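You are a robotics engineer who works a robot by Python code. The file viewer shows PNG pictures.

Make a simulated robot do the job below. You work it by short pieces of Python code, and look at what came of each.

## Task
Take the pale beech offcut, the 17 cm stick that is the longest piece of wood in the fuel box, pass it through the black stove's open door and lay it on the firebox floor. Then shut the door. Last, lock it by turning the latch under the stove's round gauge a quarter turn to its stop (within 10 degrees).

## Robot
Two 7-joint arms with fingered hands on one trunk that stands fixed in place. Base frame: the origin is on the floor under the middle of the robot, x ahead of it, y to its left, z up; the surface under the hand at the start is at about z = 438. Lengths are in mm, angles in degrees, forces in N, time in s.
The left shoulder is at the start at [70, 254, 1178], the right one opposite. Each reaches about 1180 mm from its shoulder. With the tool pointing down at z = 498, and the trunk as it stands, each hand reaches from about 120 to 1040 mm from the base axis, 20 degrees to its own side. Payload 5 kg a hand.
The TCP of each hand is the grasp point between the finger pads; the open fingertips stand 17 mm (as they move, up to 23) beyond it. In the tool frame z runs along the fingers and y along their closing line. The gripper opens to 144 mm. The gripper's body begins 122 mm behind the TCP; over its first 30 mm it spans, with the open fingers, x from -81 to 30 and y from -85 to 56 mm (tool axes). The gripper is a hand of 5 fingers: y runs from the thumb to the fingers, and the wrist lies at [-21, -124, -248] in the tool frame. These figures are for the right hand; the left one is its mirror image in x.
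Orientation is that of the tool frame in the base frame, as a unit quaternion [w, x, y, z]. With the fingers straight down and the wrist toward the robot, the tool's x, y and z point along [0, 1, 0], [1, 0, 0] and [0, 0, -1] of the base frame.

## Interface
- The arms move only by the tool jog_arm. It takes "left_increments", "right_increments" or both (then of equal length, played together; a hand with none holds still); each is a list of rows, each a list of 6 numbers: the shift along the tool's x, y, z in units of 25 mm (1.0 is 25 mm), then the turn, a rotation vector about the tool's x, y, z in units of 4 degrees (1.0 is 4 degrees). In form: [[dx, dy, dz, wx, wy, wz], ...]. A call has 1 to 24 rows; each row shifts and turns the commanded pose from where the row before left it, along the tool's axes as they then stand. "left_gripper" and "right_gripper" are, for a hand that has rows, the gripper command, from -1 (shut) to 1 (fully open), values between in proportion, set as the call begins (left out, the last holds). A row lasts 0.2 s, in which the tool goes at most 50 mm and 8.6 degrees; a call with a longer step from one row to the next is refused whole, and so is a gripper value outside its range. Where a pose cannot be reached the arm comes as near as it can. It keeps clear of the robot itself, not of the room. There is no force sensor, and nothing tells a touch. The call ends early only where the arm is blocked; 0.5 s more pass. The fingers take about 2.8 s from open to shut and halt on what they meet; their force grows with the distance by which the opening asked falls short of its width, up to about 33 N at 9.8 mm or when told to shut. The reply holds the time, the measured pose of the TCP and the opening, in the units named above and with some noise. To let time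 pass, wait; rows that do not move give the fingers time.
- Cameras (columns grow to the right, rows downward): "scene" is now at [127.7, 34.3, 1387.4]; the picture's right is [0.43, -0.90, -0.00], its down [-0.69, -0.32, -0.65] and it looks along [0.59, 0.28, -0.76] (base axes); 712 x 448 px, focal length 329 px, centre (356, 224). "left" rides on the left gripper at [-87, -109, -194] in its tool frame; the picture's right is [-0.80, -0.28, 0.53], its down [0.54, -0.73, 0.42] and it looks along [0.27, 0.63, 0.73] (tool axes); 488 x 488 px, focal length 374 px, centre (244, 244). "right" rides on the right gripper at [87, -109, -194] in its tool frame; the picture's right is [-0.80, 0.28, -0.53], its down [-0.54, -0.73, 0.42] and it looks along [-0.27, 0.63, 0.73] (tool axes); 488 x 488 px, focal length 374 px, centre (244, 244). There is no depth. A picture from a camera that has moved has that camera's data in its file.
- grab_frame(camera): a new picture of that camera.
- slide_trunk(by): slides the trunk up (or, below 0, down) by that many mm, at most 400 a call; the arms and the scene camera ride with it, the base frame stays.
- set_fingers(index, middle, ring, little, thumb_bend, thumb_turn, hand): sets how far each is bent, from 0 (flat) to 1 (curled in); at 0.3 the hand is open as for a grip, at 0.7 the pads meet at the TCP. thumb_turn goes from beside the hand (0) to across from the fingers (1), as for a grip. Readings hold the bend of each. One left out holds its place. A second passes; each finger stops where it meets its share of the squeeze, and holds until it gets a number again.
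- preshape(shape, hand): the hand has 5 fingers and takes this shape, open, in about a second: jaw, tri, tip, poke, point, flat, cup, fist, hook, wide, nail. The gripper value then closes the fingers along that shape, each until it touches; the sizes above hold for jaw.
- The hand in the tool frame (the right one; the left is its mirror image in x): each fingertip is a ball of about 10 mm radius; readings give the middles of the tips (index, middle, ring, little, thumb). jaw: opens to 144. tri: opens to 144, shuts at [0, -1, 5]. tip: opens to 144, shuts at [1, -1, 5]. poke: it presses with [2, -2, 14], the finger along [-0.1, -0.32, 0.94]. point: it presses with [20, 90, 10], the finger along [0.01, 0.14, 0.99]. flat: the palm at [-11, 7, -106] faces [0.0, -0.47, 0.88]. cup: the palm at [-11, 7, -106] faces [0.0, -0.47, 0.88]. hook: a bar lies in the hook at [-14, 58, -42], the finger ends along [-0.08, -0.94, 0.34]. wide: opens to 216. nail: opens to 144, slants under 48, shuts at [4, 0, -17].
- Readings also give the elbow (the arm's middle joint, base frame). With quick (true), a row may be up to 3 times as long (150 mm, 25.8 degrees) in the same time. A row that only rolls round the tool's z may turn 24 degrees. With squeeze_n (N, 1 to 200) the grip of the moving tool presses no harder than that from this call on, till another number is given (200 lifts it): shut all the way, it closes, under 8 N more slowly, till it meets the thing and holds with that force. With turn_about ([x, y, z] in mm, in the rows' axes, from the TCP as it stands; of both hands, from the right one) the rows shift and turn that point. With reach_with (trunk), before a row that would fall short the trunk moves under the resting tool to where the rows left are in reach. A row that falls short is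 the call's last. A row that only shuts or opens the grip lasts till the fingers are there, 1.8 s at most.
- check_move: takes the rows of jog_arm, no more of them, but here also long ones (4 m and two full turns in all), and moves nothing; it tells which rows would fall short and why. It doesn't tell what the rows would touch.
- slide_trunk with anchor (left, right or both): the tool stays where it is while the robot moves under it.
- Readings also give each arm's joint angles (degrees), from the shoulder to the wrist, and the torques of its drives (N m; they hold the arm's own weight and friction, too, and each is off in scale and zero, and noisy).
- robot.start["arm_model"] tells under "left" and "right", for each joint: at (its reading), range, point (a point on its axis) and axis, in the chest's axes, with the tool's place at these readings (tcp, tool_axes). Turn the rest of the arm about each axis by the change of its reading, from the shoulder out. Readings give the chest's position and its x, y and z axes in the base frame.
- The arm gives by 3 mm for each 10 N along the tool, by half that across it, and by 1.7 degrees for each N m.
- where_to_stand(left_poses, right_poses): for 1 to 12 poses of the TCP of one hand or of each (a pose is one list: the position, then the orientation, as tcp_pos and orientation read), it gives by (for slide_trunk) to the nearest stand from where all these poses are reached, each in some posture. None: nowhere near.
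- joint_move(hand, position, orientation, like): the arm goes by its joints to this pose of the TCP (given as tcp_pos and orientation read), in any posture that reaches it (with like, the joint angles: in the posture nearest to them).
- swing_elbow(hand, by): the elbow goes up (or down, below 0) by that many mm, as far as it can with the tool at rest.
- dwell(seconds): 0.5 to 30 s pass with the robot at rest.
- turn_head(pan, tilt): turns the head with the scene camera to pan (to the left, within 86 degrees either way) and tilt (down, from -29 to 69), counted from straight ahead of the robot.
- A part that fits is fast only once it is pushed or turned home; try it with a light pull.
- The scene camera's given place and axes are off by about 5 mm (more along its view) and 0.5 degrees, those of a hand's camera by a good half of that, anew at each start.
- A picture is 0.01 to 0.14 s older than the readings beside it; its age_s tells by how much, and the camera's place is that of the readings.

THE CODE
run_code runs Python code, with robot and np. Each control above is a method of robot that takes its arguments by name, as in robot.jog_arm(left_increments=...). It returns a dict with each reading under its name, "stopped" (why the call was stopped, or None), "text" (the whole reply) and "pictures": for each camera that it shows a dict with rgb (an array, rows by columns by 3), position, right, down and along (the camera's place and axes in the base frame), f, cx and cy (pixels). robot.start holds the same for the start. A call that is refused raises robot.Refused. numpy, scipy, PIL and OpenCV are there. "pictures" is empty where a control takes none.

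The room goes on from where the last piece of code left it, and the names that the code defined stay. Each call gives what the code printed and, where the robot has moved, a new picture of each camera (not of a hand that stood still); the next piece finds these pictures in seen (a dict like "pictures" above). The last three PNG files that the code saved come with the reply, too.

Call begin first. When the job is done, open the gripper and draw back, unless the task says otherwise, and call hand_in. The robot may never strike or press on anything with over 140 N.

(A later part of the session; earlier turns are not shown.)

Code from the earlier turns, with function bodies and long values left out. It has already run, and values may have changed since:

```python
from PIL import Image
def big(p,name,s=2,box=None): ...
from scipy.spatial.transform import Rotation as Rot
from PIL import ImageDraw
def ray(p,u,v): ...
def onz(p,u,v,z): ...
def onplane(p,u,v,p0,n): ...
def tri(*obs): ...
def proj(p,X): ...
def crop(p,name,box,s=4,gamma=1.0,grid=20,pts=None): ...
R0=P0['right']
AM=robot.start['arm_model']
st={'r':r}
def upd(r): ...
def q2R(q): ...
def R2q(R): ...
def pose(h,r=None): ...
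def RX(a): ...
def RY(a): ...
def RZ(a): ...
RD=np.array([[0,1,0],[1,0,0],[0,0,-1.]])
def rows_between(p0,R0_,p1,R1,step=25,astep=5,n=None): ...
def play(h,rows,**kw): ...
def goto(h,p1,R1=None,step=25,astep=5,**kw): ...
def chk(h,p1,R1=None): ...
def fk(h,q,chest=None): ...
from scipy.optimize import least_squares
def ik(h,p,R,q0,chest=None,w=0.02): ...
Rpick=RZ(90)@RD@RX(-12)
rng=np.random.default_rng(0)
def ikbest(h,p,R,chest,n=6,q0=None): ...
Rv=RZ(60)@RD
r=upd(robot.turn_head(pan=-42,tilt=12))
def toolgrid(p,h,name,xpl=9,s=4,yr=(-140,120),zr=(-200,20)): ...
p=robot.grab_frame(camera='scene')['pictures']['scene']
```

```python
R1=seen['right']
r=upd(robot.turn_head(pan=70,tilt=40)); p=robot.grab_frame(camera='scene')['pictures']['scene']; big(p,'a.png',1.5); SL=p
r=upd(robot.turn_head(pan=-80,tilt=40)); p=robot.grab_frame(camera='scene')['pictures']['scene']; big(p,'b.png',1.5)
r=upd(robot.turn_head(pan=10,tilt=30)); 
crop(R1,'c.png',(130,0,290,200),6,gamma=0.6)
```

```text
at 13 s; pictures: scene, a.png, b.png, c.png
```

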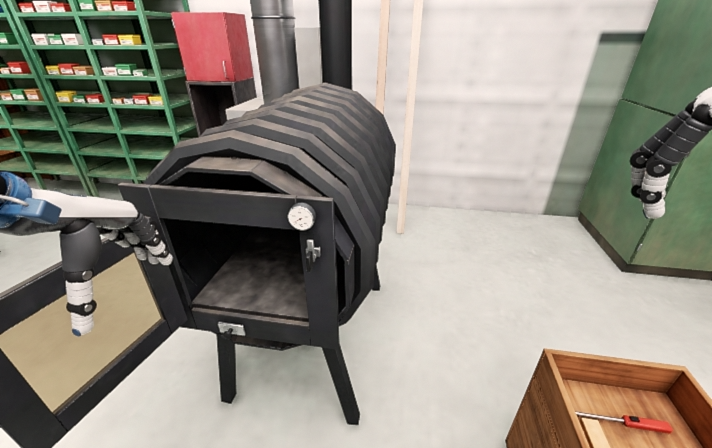

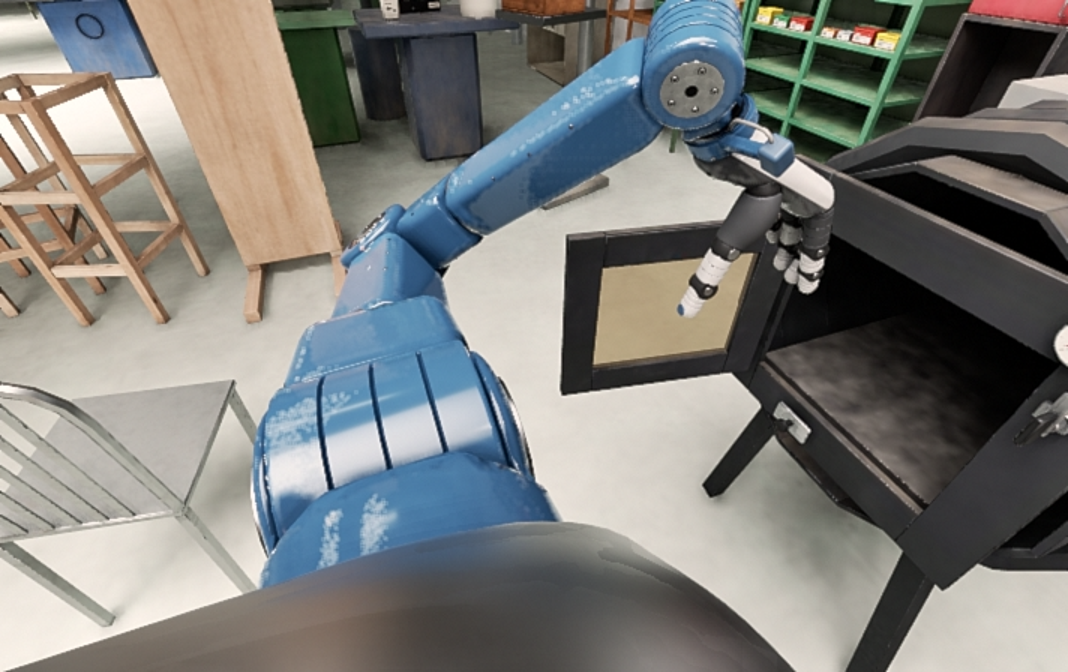

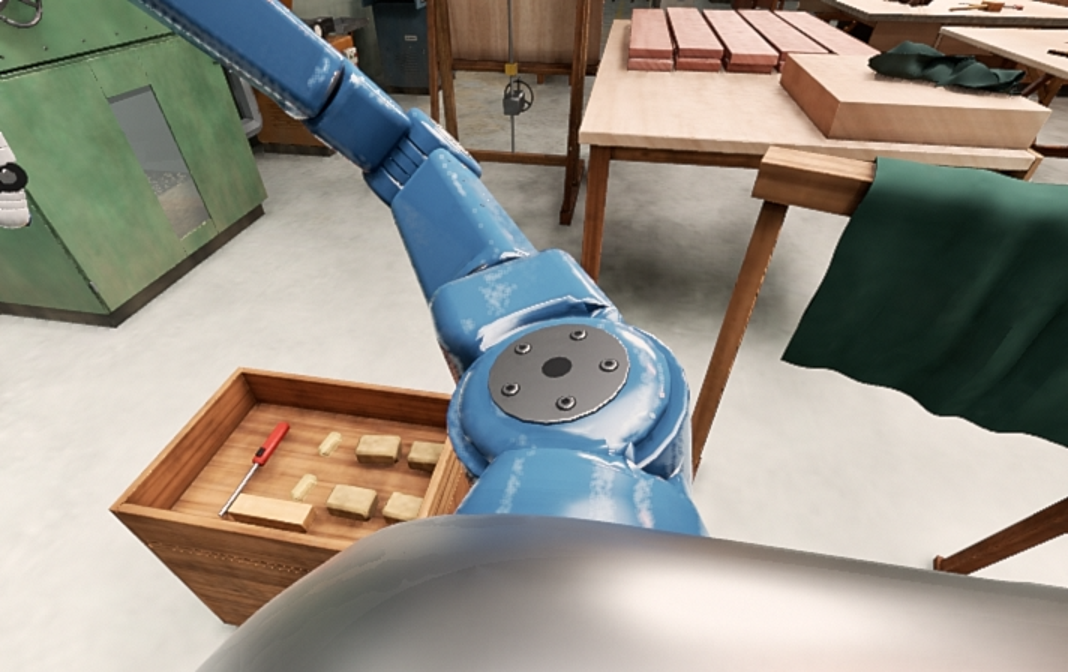

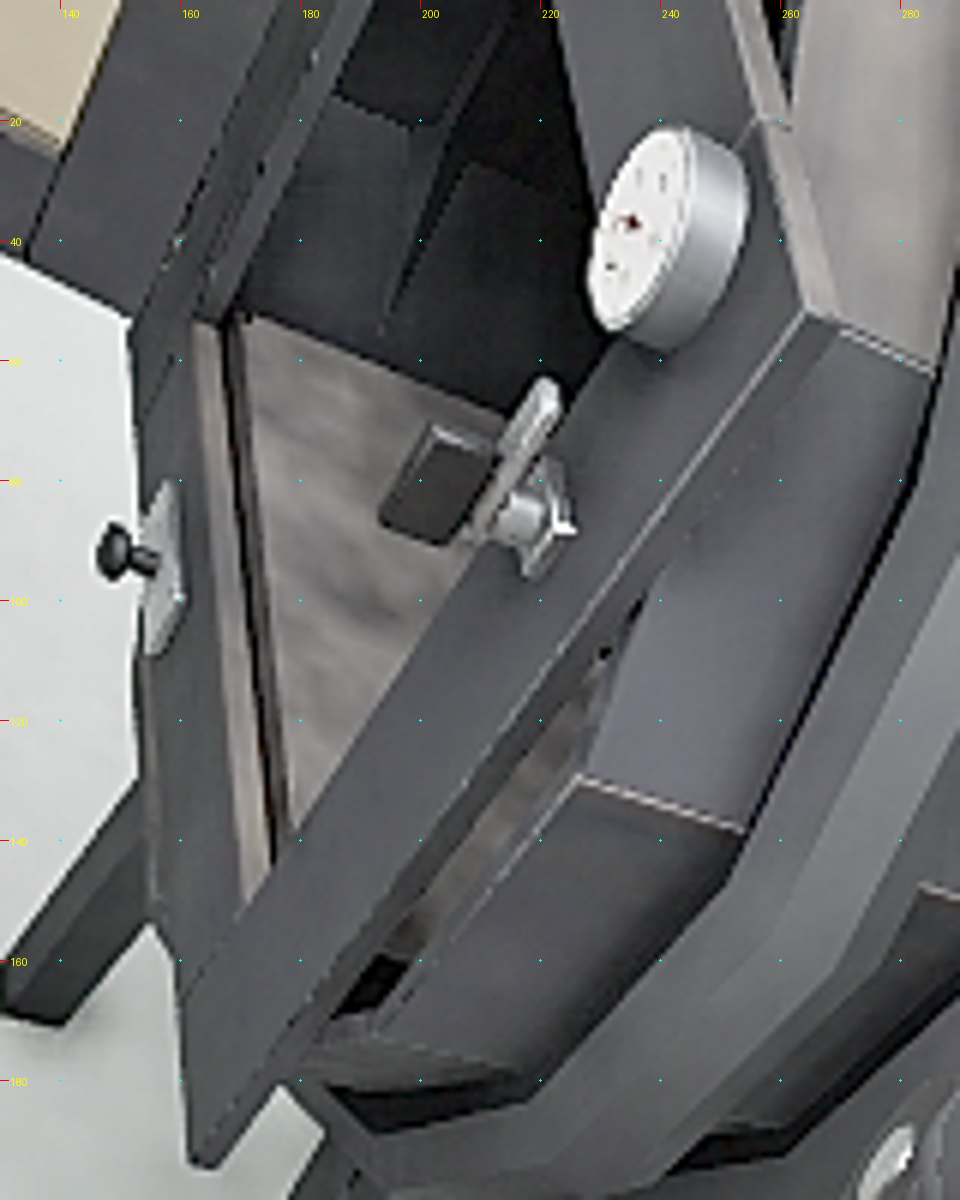

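```python
print('chair',onz(SL,233/1.5,381/1.5,450),onz(SL,185/1.5,510/1.5,450))
print('trestle foot',onz(p,695/1.5,480/1.5,0),'top',onz(p,765/1.5,150/1.5,850))
S2=seen['scene']
Rpick=RX(12)@RZ(90)@RD
goto('right',[640,-541,1000],Rpick)
r=upd(robot.slide_trunk(by=-250)); print(r['text'])
r=upd(robot.turn_head(pan=-40,tilt=40))
```

```text
chair [-364.55001544 1255.31219139  450.        ] [-423.40567166  867.54205361  450.        ]
trestle foot [ -295.73692895 -1101.98537777     0.        ] top [ -385.08598927 -1779.08383557   850.        ]
right at [ 639.1 -537.9  997.6] err [-0.9  3.1 -2.4] ang 0.3 q [52.0, 65.9, -27.9, 77.6, 120.0, -104.5, -73.9] elbow [250.5, -673.9, 1074.0] w 68.2
time_s: 20.7
left_tcp_pos: [492.8, 452.9, 816.4]
left_orientation: [-0.001, 0.707, 0.707, 0.0]
left_gripper_width: 143.5
left_shape: jaw
left_bend: [0.3, 0.3, 0.3, 0.3, 0.3, 0.97]
left_fingertips: [[-9.5, 80.9, 4.7], [15.8, 82.4, 6.1], [38.8, 83.4, 0.4], [60.9, 79.3, -26.0], [0.3, -82.7, 2.7]]
left_joint angles: [4.3, 72.4, 30.6, 137.4, 77.4, -98.5, 37.1]
left_joint torques: [16.55, 27.57, 11.6, -2.16, -2.08, 1.63, 0.12]
left_elbow: [108.2, 704.1, 802.8]
right_tcp_pos: [638.6, -537.0, 748.5]
right_orientation: [-0.001, -0.003, 0.994, 0.106]
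right_gripper_width: 68.2
right_shape: jaw
right_bend: [0.51, 0.51, 0.51, 0.51, 0.51, 1.0]
right_fingertips: [[7.8, 44.3, 6.4], [-14.5, 44.9, 5.1], [-38.7, 44.7, 0.3], [-61.6, 48.4, -17.8], [0.1, -45.9, 4.2]]
right_joint angles: [52.0, 65.7, -28.0, 77.4, 119.8, -104.5, -74.1]
right_joint torques: [27.47, 21.05, 19.3, 7.76, 2.77, 0.87, -0.02]
right_elbow: [252.2, -672.5, 819.4]
trunk travel left (down, up): [-21.0, 919.0]
chest position: [3.4, -0.2, 923.9]
chest axes: [[1.0, 0.0, -0.0038], [0.0, 1.0, 0.0003], [0.0038, -0.0003, 1.0]]
head pan, tilt: [9.9, 30.1]
at 22 s; pictures: scene, right, left
```

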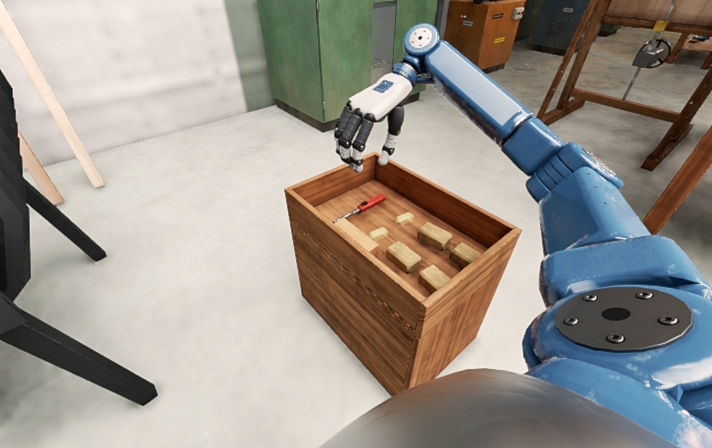

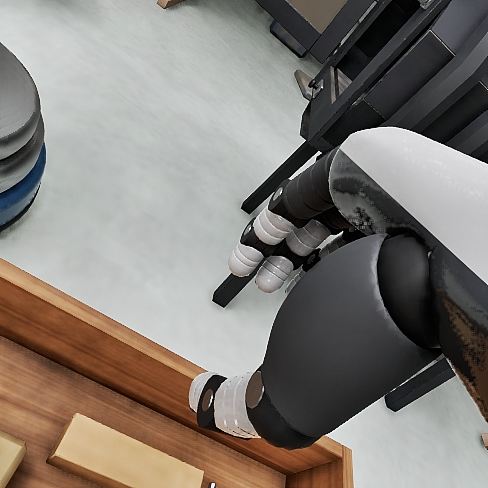

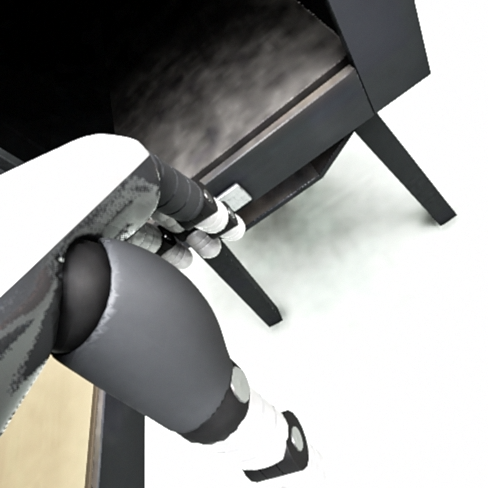

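```python
L2=seen['left'];R2=seen['right'];S3=seen['scene']
goto('right',[735,-640,640],RZ(90)@RD)
Ra=robot.grab_frame(camera='right')['pictures']['right']
goto('right',[735,-560,600],RZ(90)@RD)
Rb=robot.grab_frame(camera='right')['pictures']['right']
crop(Ra,'a.png',(0,130,330,488),3)
crop(Rb,'b.png',(0,130,330,488),3)
```

```text
right at [ 736.2 -641.9  640.1] err [ 1.2 -1.9  0.1] ang 0.5 q [65.4, 53.0, -37.9, 46.1, 94.9, -109.0, -96.5] elbow [351.4, -615.3, 824.7] w 68.2
right at [ 735.6 -560.1  599.2] err [ 0.6 -0.1 -0.8] ang 0.6 q [56.8, 54.2, -37.7, 61.7, 98.8, -101.0, -86.9] elbow [329.1, -622.4, 784.1] w 68.2
at 26 s; pictures: scene, right, a.png, b.png
```

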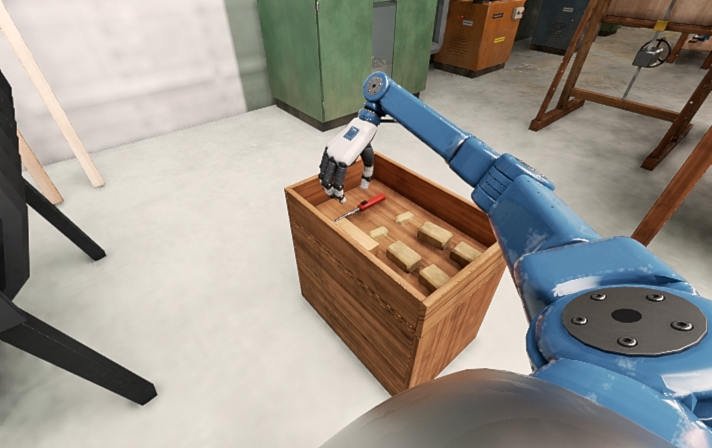

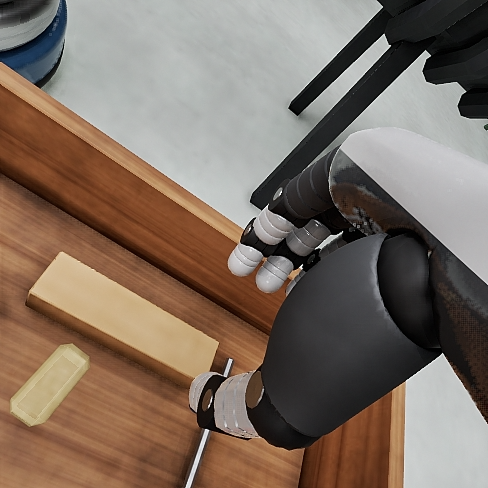

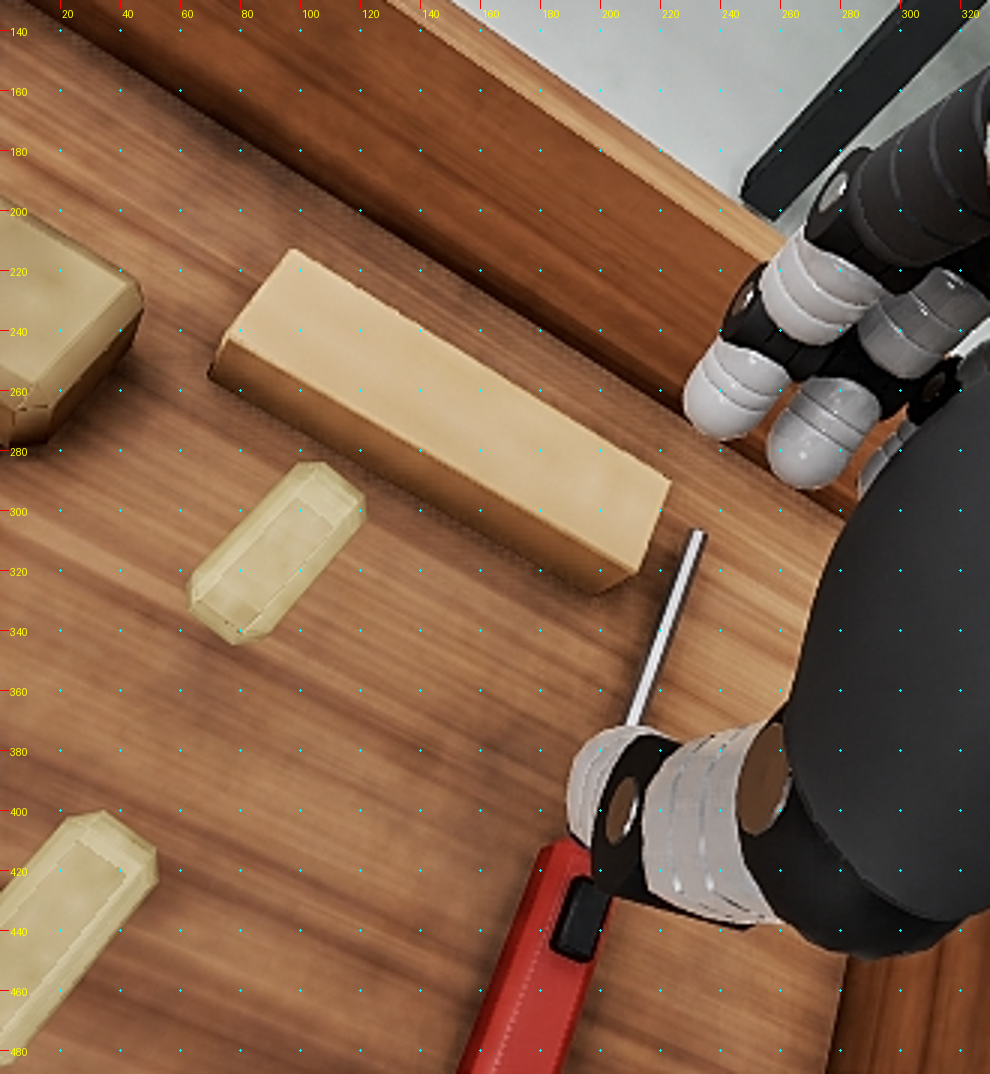

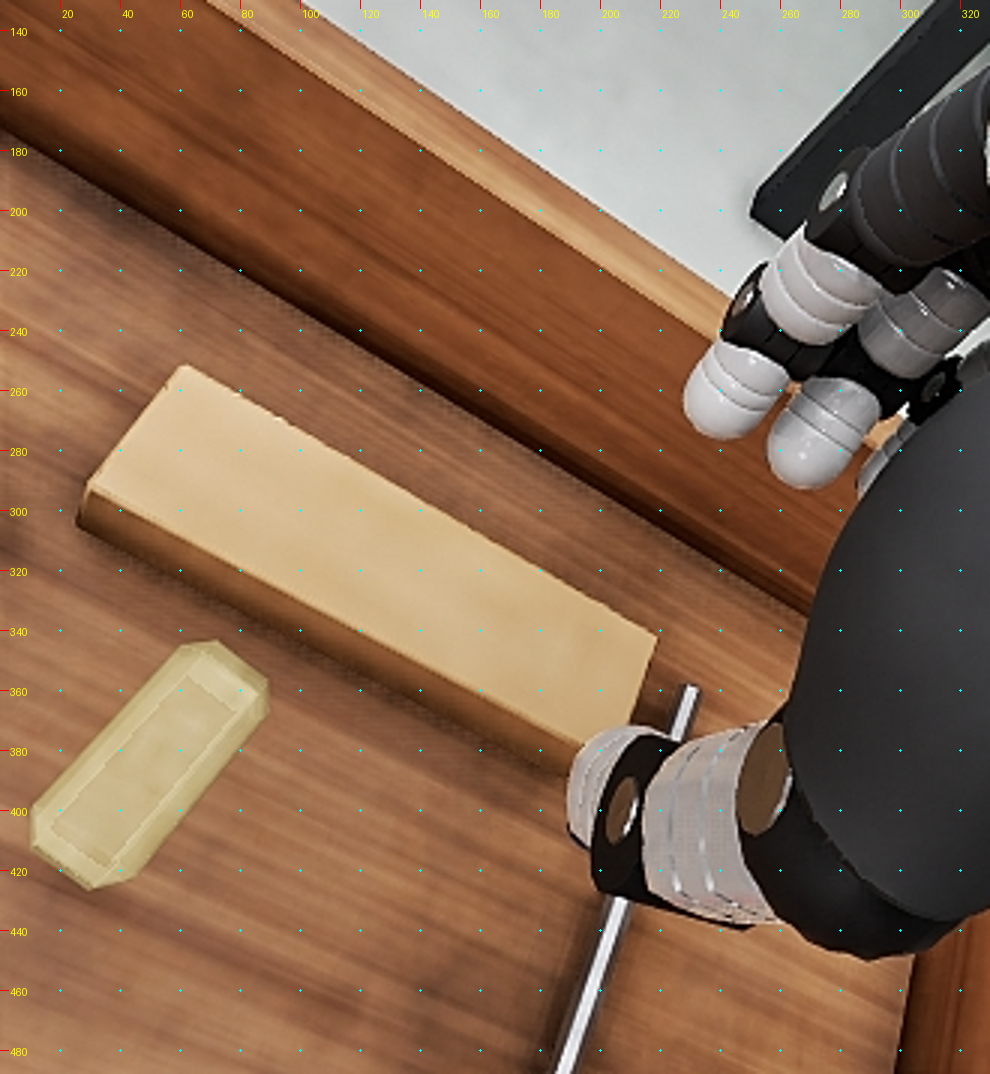

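```python
print('near-left',tri((Ra,97,212.5),(Rb,61,251),(R0,43.6,466)), tri((Ra,97,212.5),(Rb,61,251)))
print('near-right',tri((Ra,75,243),(Rb,28.7,291),(R0,65,474)),tri((Ra,75,243),(Rb,28.7,291)))
print('near-right-bottom',tri((Ra,69,255),(Rb,25.3,304.5)))
print('far-left',tri((Ra,223.7,290.5),(Rb,219,342),(R0,91.4,382)),tri((Ra,223.7,290.5),(Rb,219,342)))
print('far-right',tri((Ra,212,320.5),(R0,108.5,390)))
print('lighter tip',tri((Ra,233,307),(Rb,230.7,358.7),(R0,95,371.5)))
for z in (438,):
    print('bottom',onz(Ra,69,255,z),onz(Ra,198,328,z),onz(Rb,25.3,304.5,z))
    print('wall foot',onz(Ra,100,188,z),onz(Ra,220,266,z),onz(Rb,100,237,z),onz(Rb,260,330,z))
for z in (540,545,550):
    print('rim in',z,onz(Ra,140,138,z),onz(Ra,240,210,z),onz(Rb,100,151,z),onz(Rb,220,231,z))
print('firelighter',tri((Ra,102,284),(Rb,65,344)),tri((Ra,121.5,298),(Rb,89.5,362)))
```

```text
near-left (array([ 615.6, -519.2,  474.5]), [1.8, 1.3, 3.1]) (array([ 614.3, -520.9,  476.8]), [0.3, 0.3])
near-right (array([ 616.3, -562.1,  474.1]), [1.5, 2.2, 3.5]) (array([ 614.1, -560.3,  469.1]), [0.5, 0.5])
near-right-bottom (array([ 615.3, -563.6,  445.7]), [0.3, 0.3])
far-left (array([ 781. , -518.9,  474.2]), [1.5, 1.3, 2.7]) (array([ 778.2, -520.8,  477.9]), [0.1, 0.1])
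far-right (array([ 782.2, -560. ,  473.5]), [2.4, 2.4])
lighter tip (array([ 809. , -517.5,  450.9]), [1.6, 0.9, 2.4])
bottom [ 614.22023303 -559.84239529  438.        ] [ 779.47091626 -558.78420798  438.        ] [ 614.87213842 -561.3166018   438.        ]
wall foot [ 595.56701069 -463.56330275  438.        ] [ 775.17553648 -465.05369677  438.        ] [ 631.52392242 -468.4574939   438.        ] [ 838.23225709 -463.42679598  438.        ]
rim in 540 [ 608.61830736 -456.06451365  540.        ] [ 739.21404851 -458.20947008  540.        ] [ 597.15697728 -458.46572256  540.        ] [ 716.36322256 -457.09021584  540.        ]
rim in 545 [ 609.3123457  -461.08894331  545.        ] [ 737.68555891 -463.19739605  545.        ] [ 598.16490456 -462.58520087  545.        ] [ 715.02641645 -461.23674975  545.        ]
rim in 550 [ 610.00638404 -466.11337296  550.        ] [ 736.15706932 -468.18532202  550.        ] [ 599.17283184 -466.70467919  550.        ] [ 713.68961034 -465.38328367  550.        ]
firelighter (array([ 659. , -582. ,  464.2]), [0.4, 0.4]) (array([ 682.3, -587.1,  469.2]), [0.4, 0.4])
at 26 s; pictures: none, as the robot has not moved
```

```python
goto('right',[733,-548,585],Rpick,right_gripper=-0.22)
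goto('right',[733,-548,505],Rpick,step=15)
r=st['r'];t,R=pose('right');print((np.array(r['right_fingertips'])@R.T+t).round(1), r['right_joint torques'],r['trunk travel left (down, up)'])
p=robot.grab_frame(camera='scene')['pictures']['scene'];crop(p,'a.png',(280,90,440,270),5,grid=0)
```

```text
right at [ 732.3 -546.2  584.3] err [-0.7  1.8 -0.7] ang 0.7 q [54.1, 52.0, -33.4, 53.9, 107.1, -102.9, -91.8] elbow [334.9, -610.4, 768.3] w 58.1
right at [ 732.7 -548.7  505.6] err [-0.3 -0.7  0.6] ang 0.1 q [50.6, 49.2, -33.7, 48.8, 104.2, -100.1, -98.3] elbow [337.6, -595.5, 741.8] w 57.8
[[ 724.7 -510.8  508.5]
 [ 747.3 -510.1  508.2]
 [ 771.1 -509.9  513.6]
 [ 793.3 -510.7  530.1]
 [ 732.5 -586.2  493.5]] [35.66, 19.4, 14.24, 11.09, 2.86, -0.42, 0.11] [-21.0, 919.0]
at 28 s; pictures: scene, right, a.png
```

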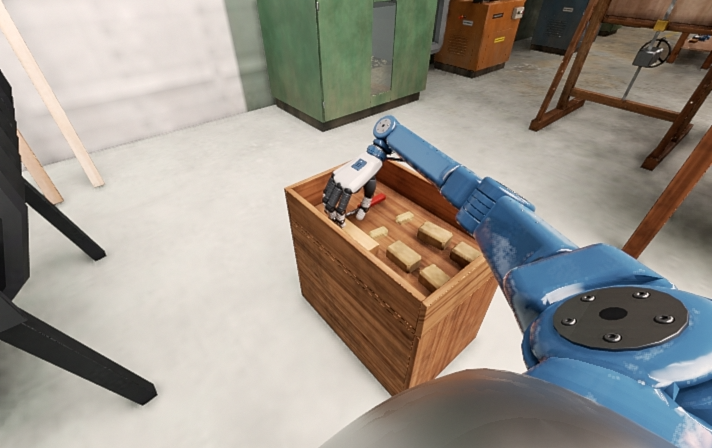

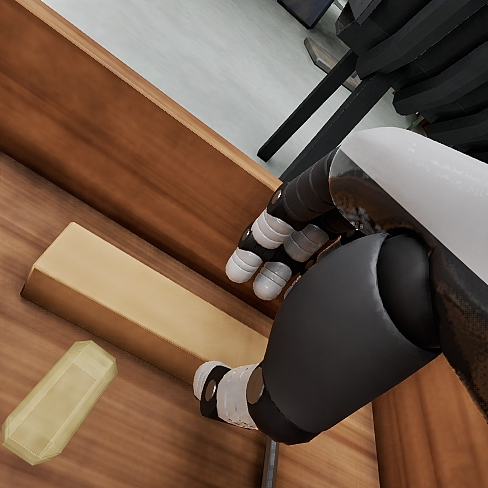

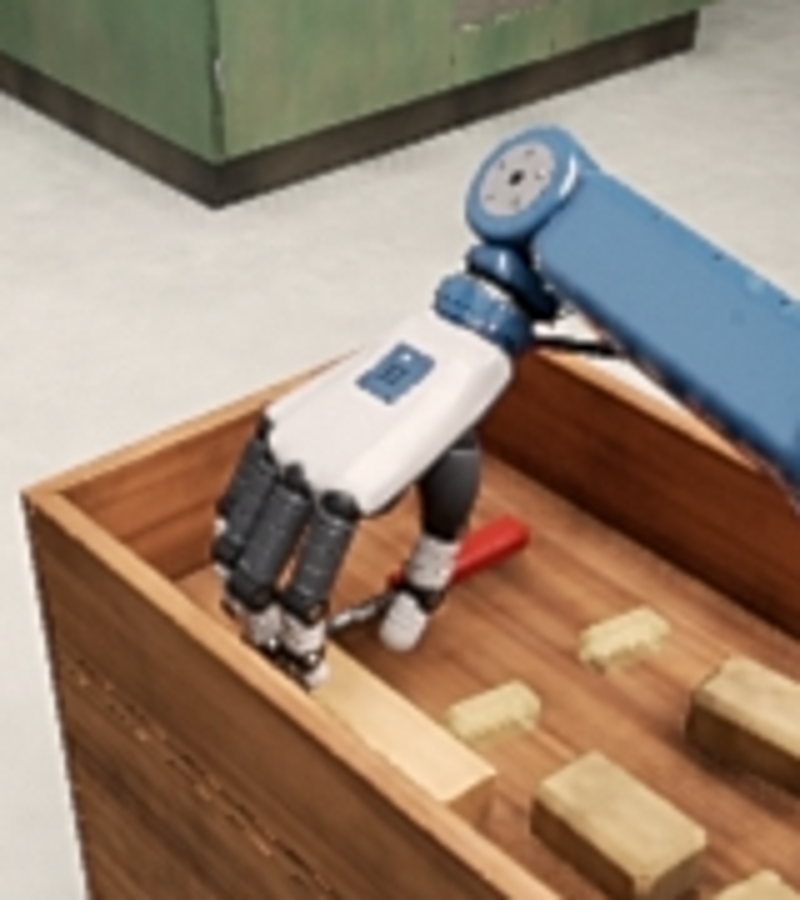

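```python
print(onz(seen['right'],73,221.5,475),onz(seen['right'],34,266,475))
chk('right',[733,-541.5,463],Rpick)
goto('right',[733,-541.5,495],Rpick,step=8)
goto('right',[733,-541.5,463],Rpick,step=8)
def tips(h):
    t,R=pose(h);return (np.array(st['r'][h+'_fingertips'])@R.T+t).round(1)
print(tips('right'), st['r']['right_joint torques'])
```

```text
[ 613.93254561 -519.43400848  475.        ] [ 614.27043362 -562.36285716  475.        ]
every row is in reach
right fingertips at the last pose, as now bent (base frame): [[725.0, -504.0, 466.0], [748.0, -504.0, 466.0], [772.0, -504.0, 471.0], [794.0, -504.0, 488.0], [733.0, -579.0, 451.0]]
right at [ 732.9 -541.3  496. ] err [-0.1  0.2  1. ] ang 0.4 q [50.3, 49.4, -35.5, 49.4, 105.3, -98.4, -98.6] elbow [334.6, -596.0, 741.6] w 57.8
right at [ 733.1 -541.   464.1] err [0.1 0.5 1.1] ang 0.2 q [49.7, 47.5, -35.7, 45.6, 104.0, -97.7, -101.9] elbow [341.2, -584.5, 729.8] w 57.8
[[ 725.  -503.1  466.9]
 [ 747.6 -502.4  466.7]
 [ 771.4 -502.1  472.1]
 [ 793.6 -502.9  488.6]
 [ 733.  -578.5  452.1]] [34.59, 19.82, 12.84, 10.4, 2.81, -0.36, -0.08]
at 31 s; pictures: scene, right
```

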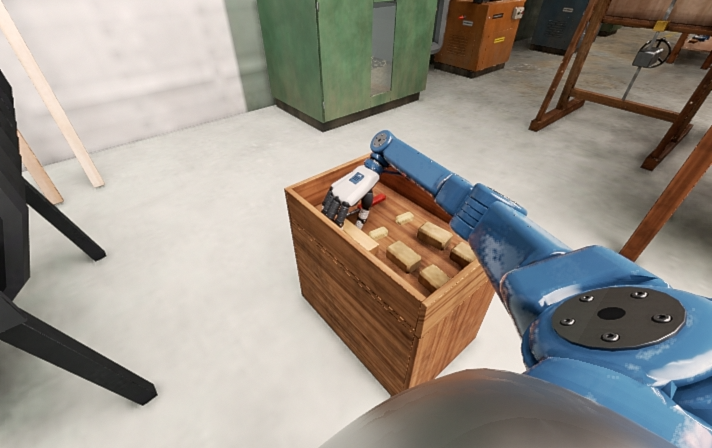

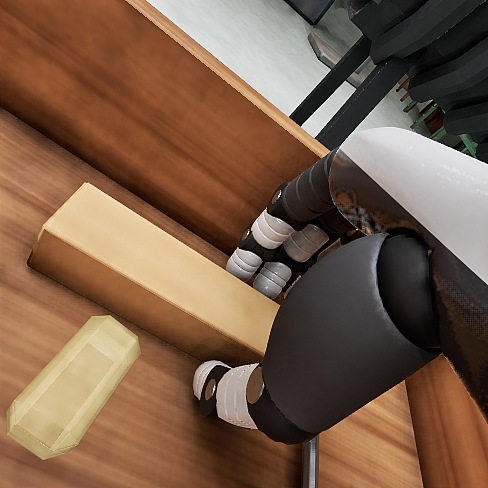

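```python
Z=[[0,0,0,0,0,0]]
r=upd(robot.jog_arm(right_increments=Z,right_gripper=-0.34)); print(r['right_gripper_width'])
Rpick2=RX(8)@RZ(90)@RD
goto('right',[733,-541.3,460.5],Rpick2,step=3,astep=2)
print(tips('right'))
r=upd(robot.jog_arm(right_increments=Z*3,right_gripper=-1,squeeze_n=25))
print(r['right_gripper_width'],r['right_bend'],r['right_fingertips'],r['right_tcp_pos']);print(tips('right'))
```

```text
47.5
right at [ 732.8 -542.1  462. ] err [-0.2 -0.8  1.5] ang 0.4 q [48.9, 48.5, -36.4, 49.4, 102.1, -95.9, -99.7] elbow [335.3, -590.2, 731.2] w 45.6
[[ 723.7 -507.2  461.6]
 [ 748.5 -507.6  461. ]
 [ 771.8 -507.2  466.1]
 [ 792.9 -507.4  484.5]
 [ 733.4 -574.6  453. ]]
39.2 [0.59, 0.59, 0.6, 0.62, 0.6, 1.0] [[8.2, 29.7, 5.2], [-16.9, 30.3, 5.0], [-38.9, 28.6, -0.4], [-60.2, 28.5, -16.5], [0.6, -29.1, 3.5]] [733.3, -542.9, 460.0]
[[ 725.  -512.8  459.2]
 [ 750.1 -512.2  459.3]
 [ 772.2 -514.6  464.4]
 [ 793.5 -516.9  480.2]
 [ 732.7 -571.2  452.4]]
at 34 s; pictures: scene, right
```

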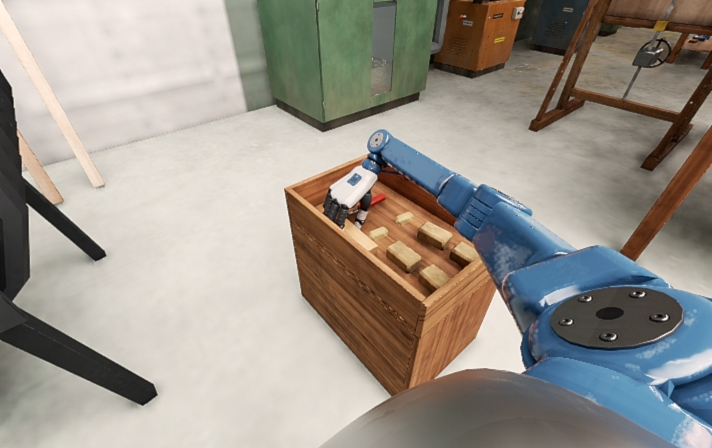

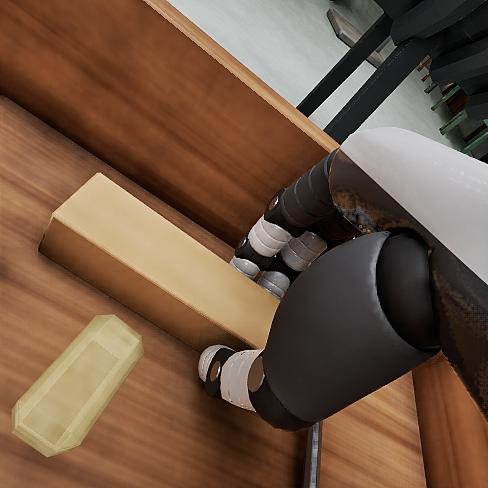

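```python
Rg0=seen['right']
goto('right',[733,-546,495],Rpick2,step=6)
r=st['r'];print(r['right_gripper_width'],r['right_bend'],r['right_fingertips'])
```

```text
right at [ 730.2 -546.5  494.3] err [-2.8 -0.5 -0.7] ang 0.4 q [49.2, 50.3, -35.1, 52.9, 102.7, -97.0, -96.5] elbow [326.6, -597.7, 743.6] w 38.5
38.5 [0.59, 0.59, 0.6, 0.62, 0.6, 1.0] [[8.2, 29.7, 5.2], [-16.3, 28.2, 4.6], [-39.2, 29.4, 0.7], [-60.2, 28.5, -16.5], [-0.1, -30.1, 4.4]]
at 35 s; pictures: scene, right
```

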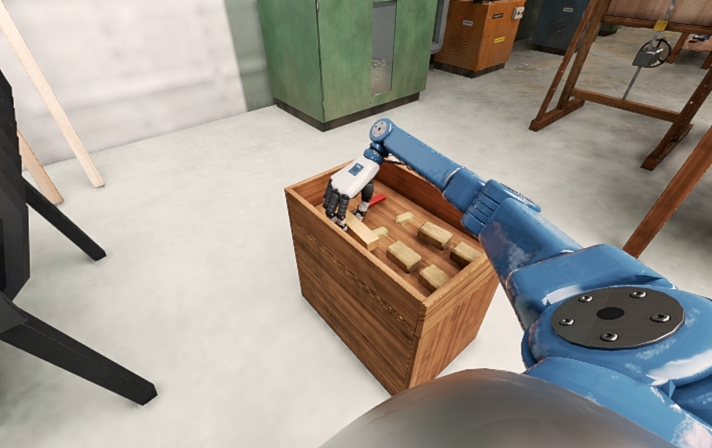

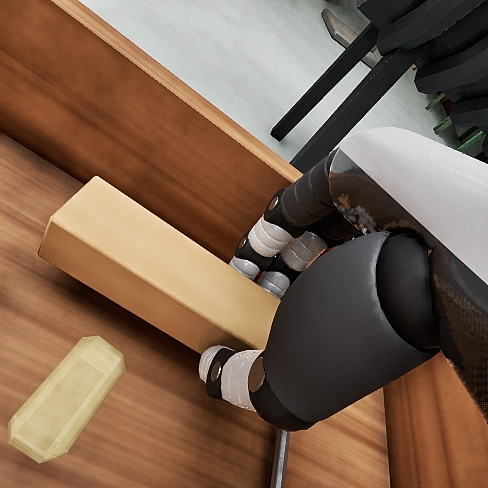

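```python
Rg1=seen['right']
goto('right',[715,-560,620],Rpick2,step=14)
Rg2=robot.grab_frame(camera='right')['pictures']['right']
r=upd(robot.dwell(seconds=3))
Rg3=robot.grab_frame(camera='right')['pictures']['right']
print(r['right_gripper_width'],r['right_bend'],r['right_fingertips'])
def side(ps,name,box,s=2,gamma=1):
    ims=[Image.fromarray(((np.asarray(p['rgb'])/255.)**gamma*255).astype(np.uint8)).crop(box) for p in ps]
    W=ims[0].width;H=ims[0].height;o=Image.new('RGB',(W*len(ims),H))
    for i,m in enumerate(ims):o.paste(m,(i*W,0))
    o.resize((int(o.width*s),int(o.height*s)),Image.BICUBIC).save(name)
side([Rg1,Rg2,Rg3],'a.png',(20,150,300,420),1.8)
```

```text
right at [ 716.5 -559.2  619.2] err [ 1.5  0.8 -0.8] ang 0.4 q [54.4, 55.7, -33.4, 60.8, 106.3, -103.3, -87.5] elbow [314.5, -631.2, 780.9] w 38.5
38.5 [0.59, 0.59, 0.6, 0.62, 0.6, 1.0] [[8.2, 29.7, 5.2], [-14.9, 28.6, 4.8], [-38.6, 29.2, 0.5], [-60.2, 28.5, -16.5], [-0.3, -29.7, 4.2]]
at 41 s; pictures: scene, right, a.png
```

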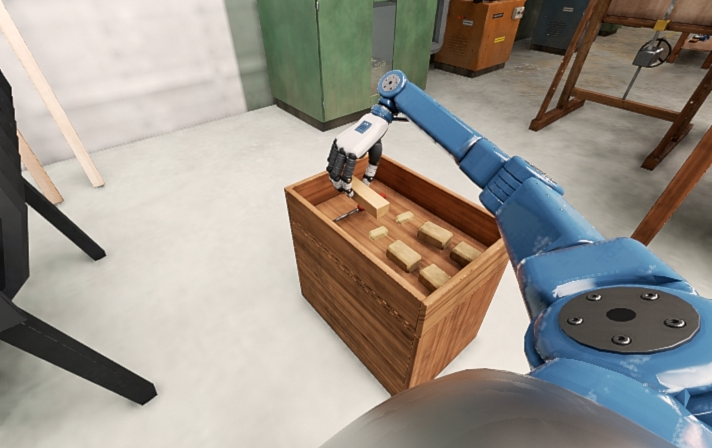

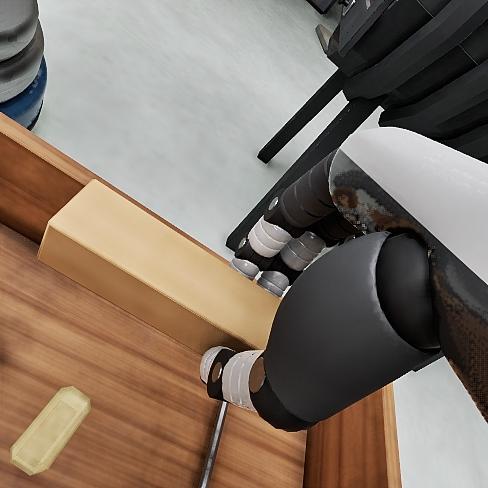

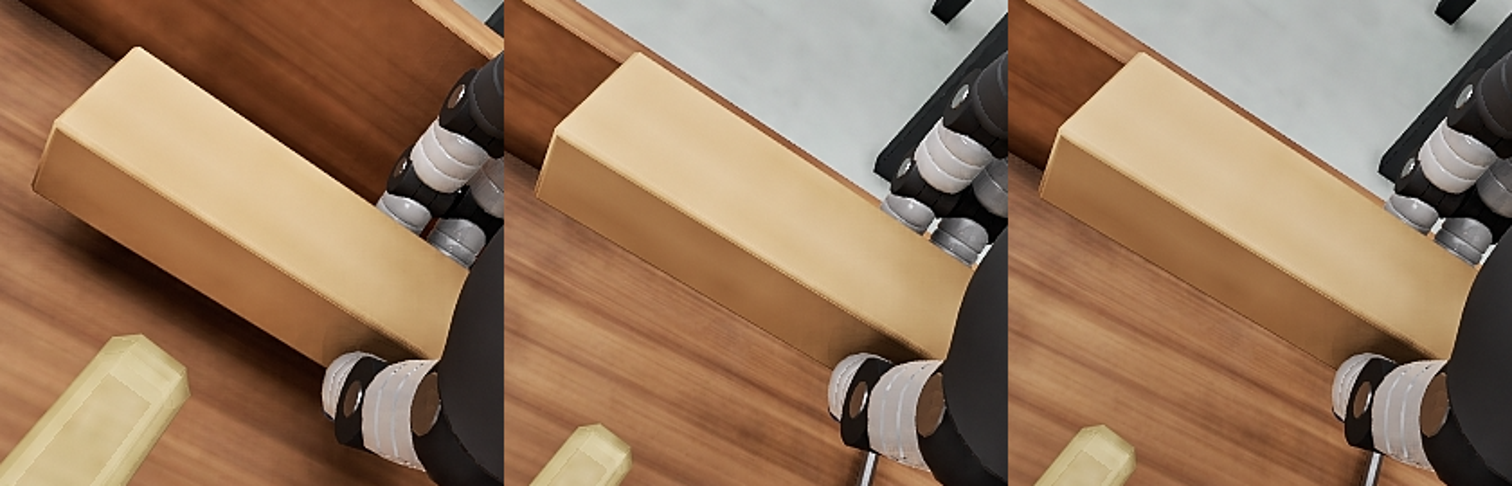

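```python
r=upd(robot.slide_trunk(by=180)); print(r['right_tcp_pos'],r['left_tcp_pos'],r['chest position'],r['right_gripper_width'])
RH=RZ(20)@np.array([[0,0,1],[1,0,0],[0,1,0.]])
pH=np.array([590,-70,980.])
q,e=ik('right',pH,RH,np.array(r['right_joint angles']));print(q.round(),e,fk('right',q)[2][[3,5]].round())
RLh=RZ(20)@RD@RY(20)
print(RLh.round(2))
RLh=RZ(20)@RD@RY(-20)
print(RLh.round(2))
pL=pH+RH[:,0]*68
q,e=ik('left',pL,RLh,np.array(r['left_joint angles']));print(q.round(),e,fk('left',q)[2][[3,5]].round())
chk('right',pH,RH)
for yaw in (40,55):
    RS=RZ(yaw)@RD@RY(-20)
    q2,e=ik('left',np.array([910,440,714.]),RS,q);print(q2.round(),e,fk('left',q2)[2][[3,5]].round())
```

```text
[717.3, -559.8, 798.9] [492.0, 452.9, 994.7] [3.6, -0.2, 1103.0] 38.5
[-15.  -9.  -8. 138.  96. -18. -96.] 0.013484334897395252 [[ -17. -174.  649.]
 [ 364. -175.  856.]]
[[-0.32  0.94 -0.12]
 [ 0.88  0.34  0.32]
 [ 0.34  0.   -0.94]]
[[-0.32  0.94  0.12]
 [ 0.88  0.34 -0.32]
 [-0.34  0.   -0.94]]
[  81.   28.  -65.  135.   54. -113.  116.] 0.03425041848745571 [[ 493.  446. 1049.]
 [ 414.   50. 1206.]]
every row is in reach
right fingertips at the last pose, as now bent (base frame): [[590.0, -58.0, 1008.0], [599.0, -81.0, 1007.0], [602.0, -105.0, 1007.0], [593.0, -130.0, 1007.0], [593.0, -67.0, 948.0]]
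[ 64.  53. -70.  83.  43. -58.  85.] 0.009925866441364834 [[349. 608. 978.]
 [747. 441. 940.]]
[ 65.  50. -72.  84.  36. -69. 102.] 0.006942780150094946 [[367. 593. 975.]
 [753. 398. 940.]]
at 44 s; pictures: scene, right, left
```

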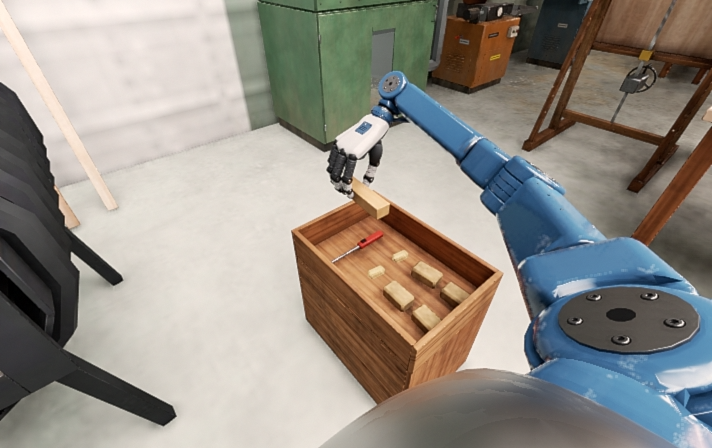

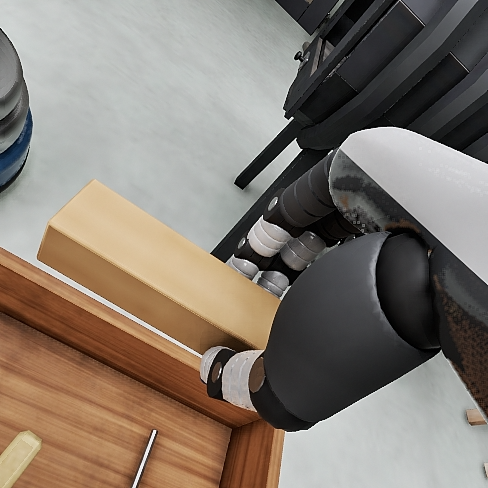

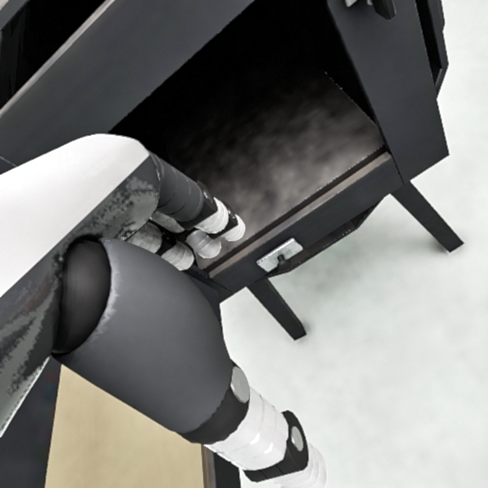

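```python
RH=RZ(20)@RY(-8)@np.array([[0,0,1],[1,0,0],[0,1,0.]])
pH=np.array([600,-80,870.])
print(RH.round(2))
pm=np.array([660,-330,850.]);Rm=RZ(45)@RY(-45)@RD
chk('right',pm,Rm)
goto('right',pm,Rm,step=22,astep=4)
chk('right',pH,RH)
goto('right',pH,RH,step=22,astep=4)
r=upd(robot.turn_head(pan=-3,tilt=42))
```

```text
[[-0.34 -0.13  0.93]
 [ 0.94 -0.05  0.34]
 [ 0.    0.99  0.14]]
every row is in reach
right fingertips at the last pose, as now bent (base frame): [[670.0, -305.0, 867.0], [686.0, -323.0, 866.0], [701.0, -342.0, 870.0], [707.0, -366.0, 881.0], [646.0, -342.0, 825.0]]
right at [ 659.4 -329.3  849.1] err [-0.6  0.7 -0.9] ang 0.5 q [-8.0, 69.2, 0.1, 118.3, 127.7, -21.4, -61.3] elbow [81.5, -688.5, 932.0] w 38.5
right hand would fall short: row 11 (row 11: the arm would meet the robot's body; short by 4.0 mm and 1.0 degrees; another posture of the arm reaches the last pose; with reach_with the robot looks for a place from which the rows are in reach)
right fingertips at the last pose, as now bent (base frame): [[597.0, -71.0, 901.0], [605.0, -95.0, 900.0], [609.0, -118.0, 898.0], [600.0, -143.0, 896.0], [606.0, -77.0, 843.0]]
right at [604.8 -97.2 870.8] err [  4.8 -17.2   0.8] ang 3.7 q [-17.7, -6.6, -2.5, 122.7, 140.3, -33.4, -136.6] elbow [-38.4, -198.2, 650.4] w 38.1
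at 53 s; pictures: scene, right
```

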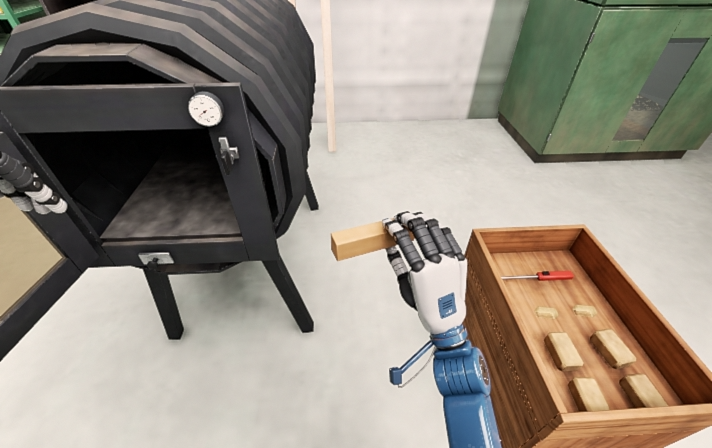

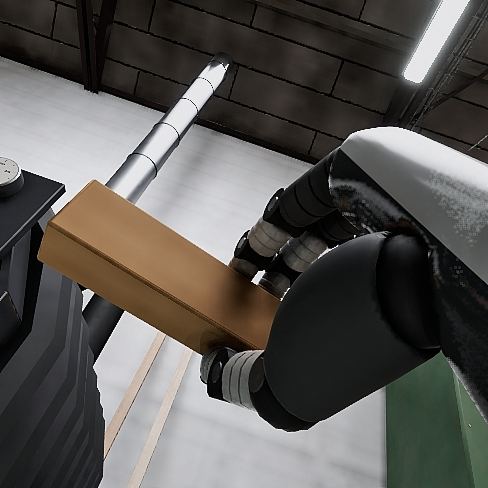

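```python
def go(h,p1,R1=None,**kw):
    p0,R0_=pose(h); p1=np.array(p1,float); R1=R0_ if R1 is None else R1
    c=robot.check_move(**{h+'_increments':rows_between(p0,R0_,p1,R1,n=12)})
    if 'every row is in reach' not in c['text']:
        print('NOT MOVED',c['text']); raise RuntimeError('short')
    return goto(h,p1,R1,**kw)
r=upd(robot.swing_elbow(hand='right',by=60)); print(r['right_elbow'],r['right_joint angles'],r['right_tcp_pos'],r['right_orientation'])
```

```text
[-38.4, -198.2, 650.4] [-17.8, -6.5, -2.6, 122.8, 140.3, -33.3, -136.4] [602.6, -96.3, 871.0] [0.414, 0.38, 0.563, 0.606]
at 54 s; pictures: scene
```

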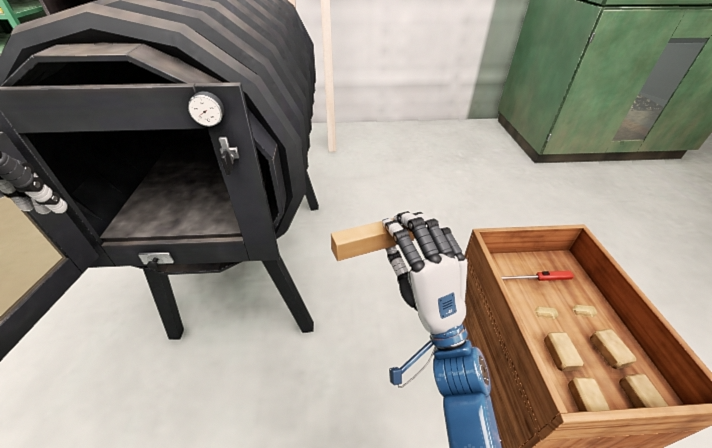

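```python
print(r['text'])
go('right',[640,-100,875],RH,step=10,astep=2)
pr,Rr=pose('right')
RLh=RZ(20)@RD@RY(-20)
pL=pr+Rr[:,0]*68
go('left',[520,250,1000],RZ(10)@RD@RY(-10),step=25,astep=4)
go('left',pL+np.array([-25,60,100]),RLh,step=25,astep=4,left_gripper=0.1)
```

```text
time_s: 53.5
left_tcp_pos: [492.9, 454.5, 996.4]
left_orientation: [0.0, 0.707, 0.707, -0.001]
left_gripper_width: 143.5
left_shape: jaw
left_bend: [0.3, 0.3, 0.3, 0.3, 0.3, 0.97]
left_fingertips: [[-9.5, 80.9, 4.7], [15.8, 82.4, 6.1], [38.8, 83.4, 0.4], [60.9, 79.3, -26.0], [0.3, -82.7, 2.7]]
left_joint angles: [4.7, 72.8, 30.1, 137.3, 77.6, -98.3, 37.4]
left_joint torques: [17.22, 27.86, 11.82, -2.79, -2.01, 1.55, 0.16]
left_elbow: [110.5, 705.7, 984.7]
right_tcp_pos: [602.6, -96.3, 871.0]
right_orientation: [0.414, 0.38, 0.563, 0.606]
right_gripper_width: 38.1
right_shape: jaw
right_bend: [0.59, 0.6, 0.6, 0.62, 0.6, 1.0]
right_fingertips: [[9.0, 30.2, 5.2], [-16.7, 29.3, 4.6], [-39.3, 28.2, -0.1], [-60.2, 28.5, -16.5], [0.6, -28.1, 4.1]]
right_joint angles: [-17.8, -6.5, -2.6, 122.8, 140.3, -33.3, -136.4]
right_joint torques: [9.77, -4.33, -3.08, 20.36, 1.43, -1.84, 0.19]
right_elbow: [-38.4, -198.2, 650.4]
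right hand out of reach, approached as far as the arm can: row 1
trunk travel left (down, up): [-201.0, 739.0]
chest position: [2.9, 2.4, 1103.0]
chest axes: [[1.0, 0.0, -0.0026], [0.0, 1.0, -0.0022], [0.0026, 0.0022, 1.0]]
head pan, tilt: [-3.1, 42.0]
right at [ 640.2 -100.4  874.6] err [ 0.2 -0.4 -0.4] ang 0.4 q [-12.3, -5.3, -3.2, 117.0, 148.9, -34.6, -145.1] elbow [4.9, -209.6, 644.3] w 38.1
left at [520.5 250.2 999.7] err [ 0.5  0.2 -0.3] ang 0.4 q [-13.3, 121.5, 30.2, 144.0, 81.5, -58.2, 91.4] elbow [159.3, 644.0, 1349.9] w 143.6
left at [590.2  21.9 975.8] err [-1.7 -1.6  1.7] ang 0.4 q [-50.8, 146.7, 65.5, 134.5, 68.8, -70.4, 132.7] elbow [396.1, 484.5, 1352.7] w 78.7
at 61 s; pictures: scene, right, left
```

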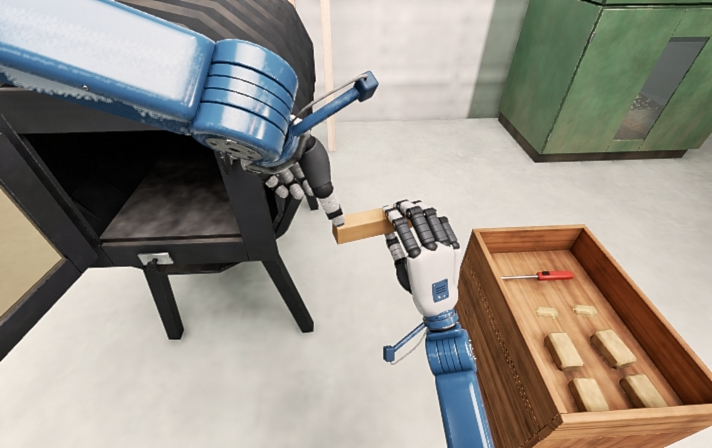

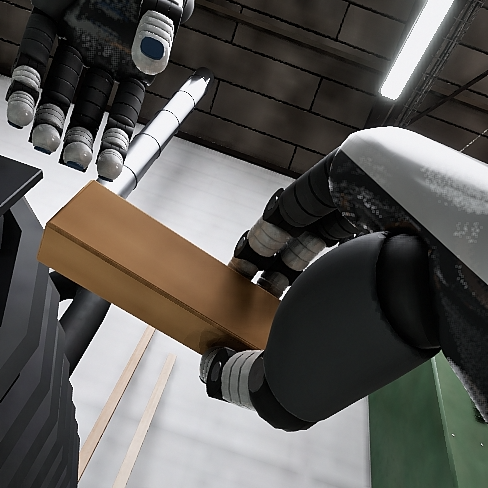

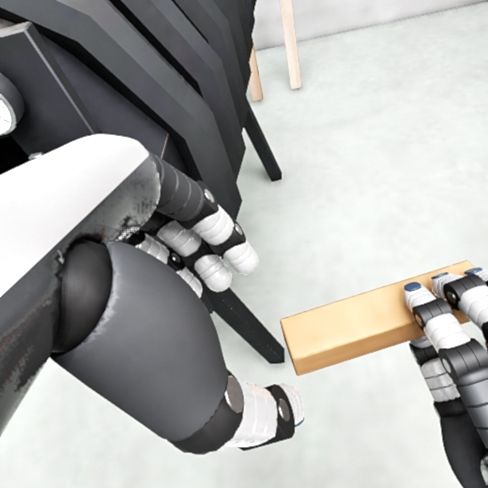

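```python
Sh,Rh_,Lh=seen['scene'],seen['right'],seen['left']
crop(Lh,'a.png',(260,240,488,400),5)
crop(Rh_,'b.png',(20,160,300,400),4)
crop(Sh,'c.png',(320,190,420,260),9,grid=10)
qc=np.array(st['r']['left_joint angles'])
for P,R_ in (([520,200,1000],RZ(10)@RD@RY(-10)),(pose('left')[0],RLh),(pL,RLh)):
    for q0 in ([50,30,-40,130,70,-100,90],[30,50,0,130,70,-100,60]):
        q,e=ik('left',np.array(P,float),R_,np.array(q0,float));print(q.round(),round(e,1),fk('left',q)[2][[3,5]].round().tolist())
```

```text
[  69.   52.  -40.  142.   69. -112.   85.] 11.1 [[366.0, 608.0, 1019.0], [400.0, 241.0, 1247.0]]
[  68.   51.  -39.  142.   69. -113.   84.] 11.1 [[368.0, 604.0, 1013.0], [400.0, 241.0, 1247.0]]
[  75.   31.  -59.  134.   51. -113.  108.] 0.0 [[478.0, 466.0, 1013.0], [438.0, 78.0, 1202.0]]
[  75.   31.  -59.  134.   51. -113.  108.] 0.0 [[478.0, 466.0, 1013.0], [438.0, 78.0, 1202.0]]
[  60.   22.  -61.  128.   31. -112.  102.] 0.0 [[464.0, 404.0, 899.0], [464.0, 20.0, 1100.0]]
[  58.   21.  -59.  128.   29. -113.   99.] 0.0 [[458.0, 394.0, 882.0], [464.0, 20.0, 1100.0]]
at 61 s; pictures: a.png, b.png, c.png
```

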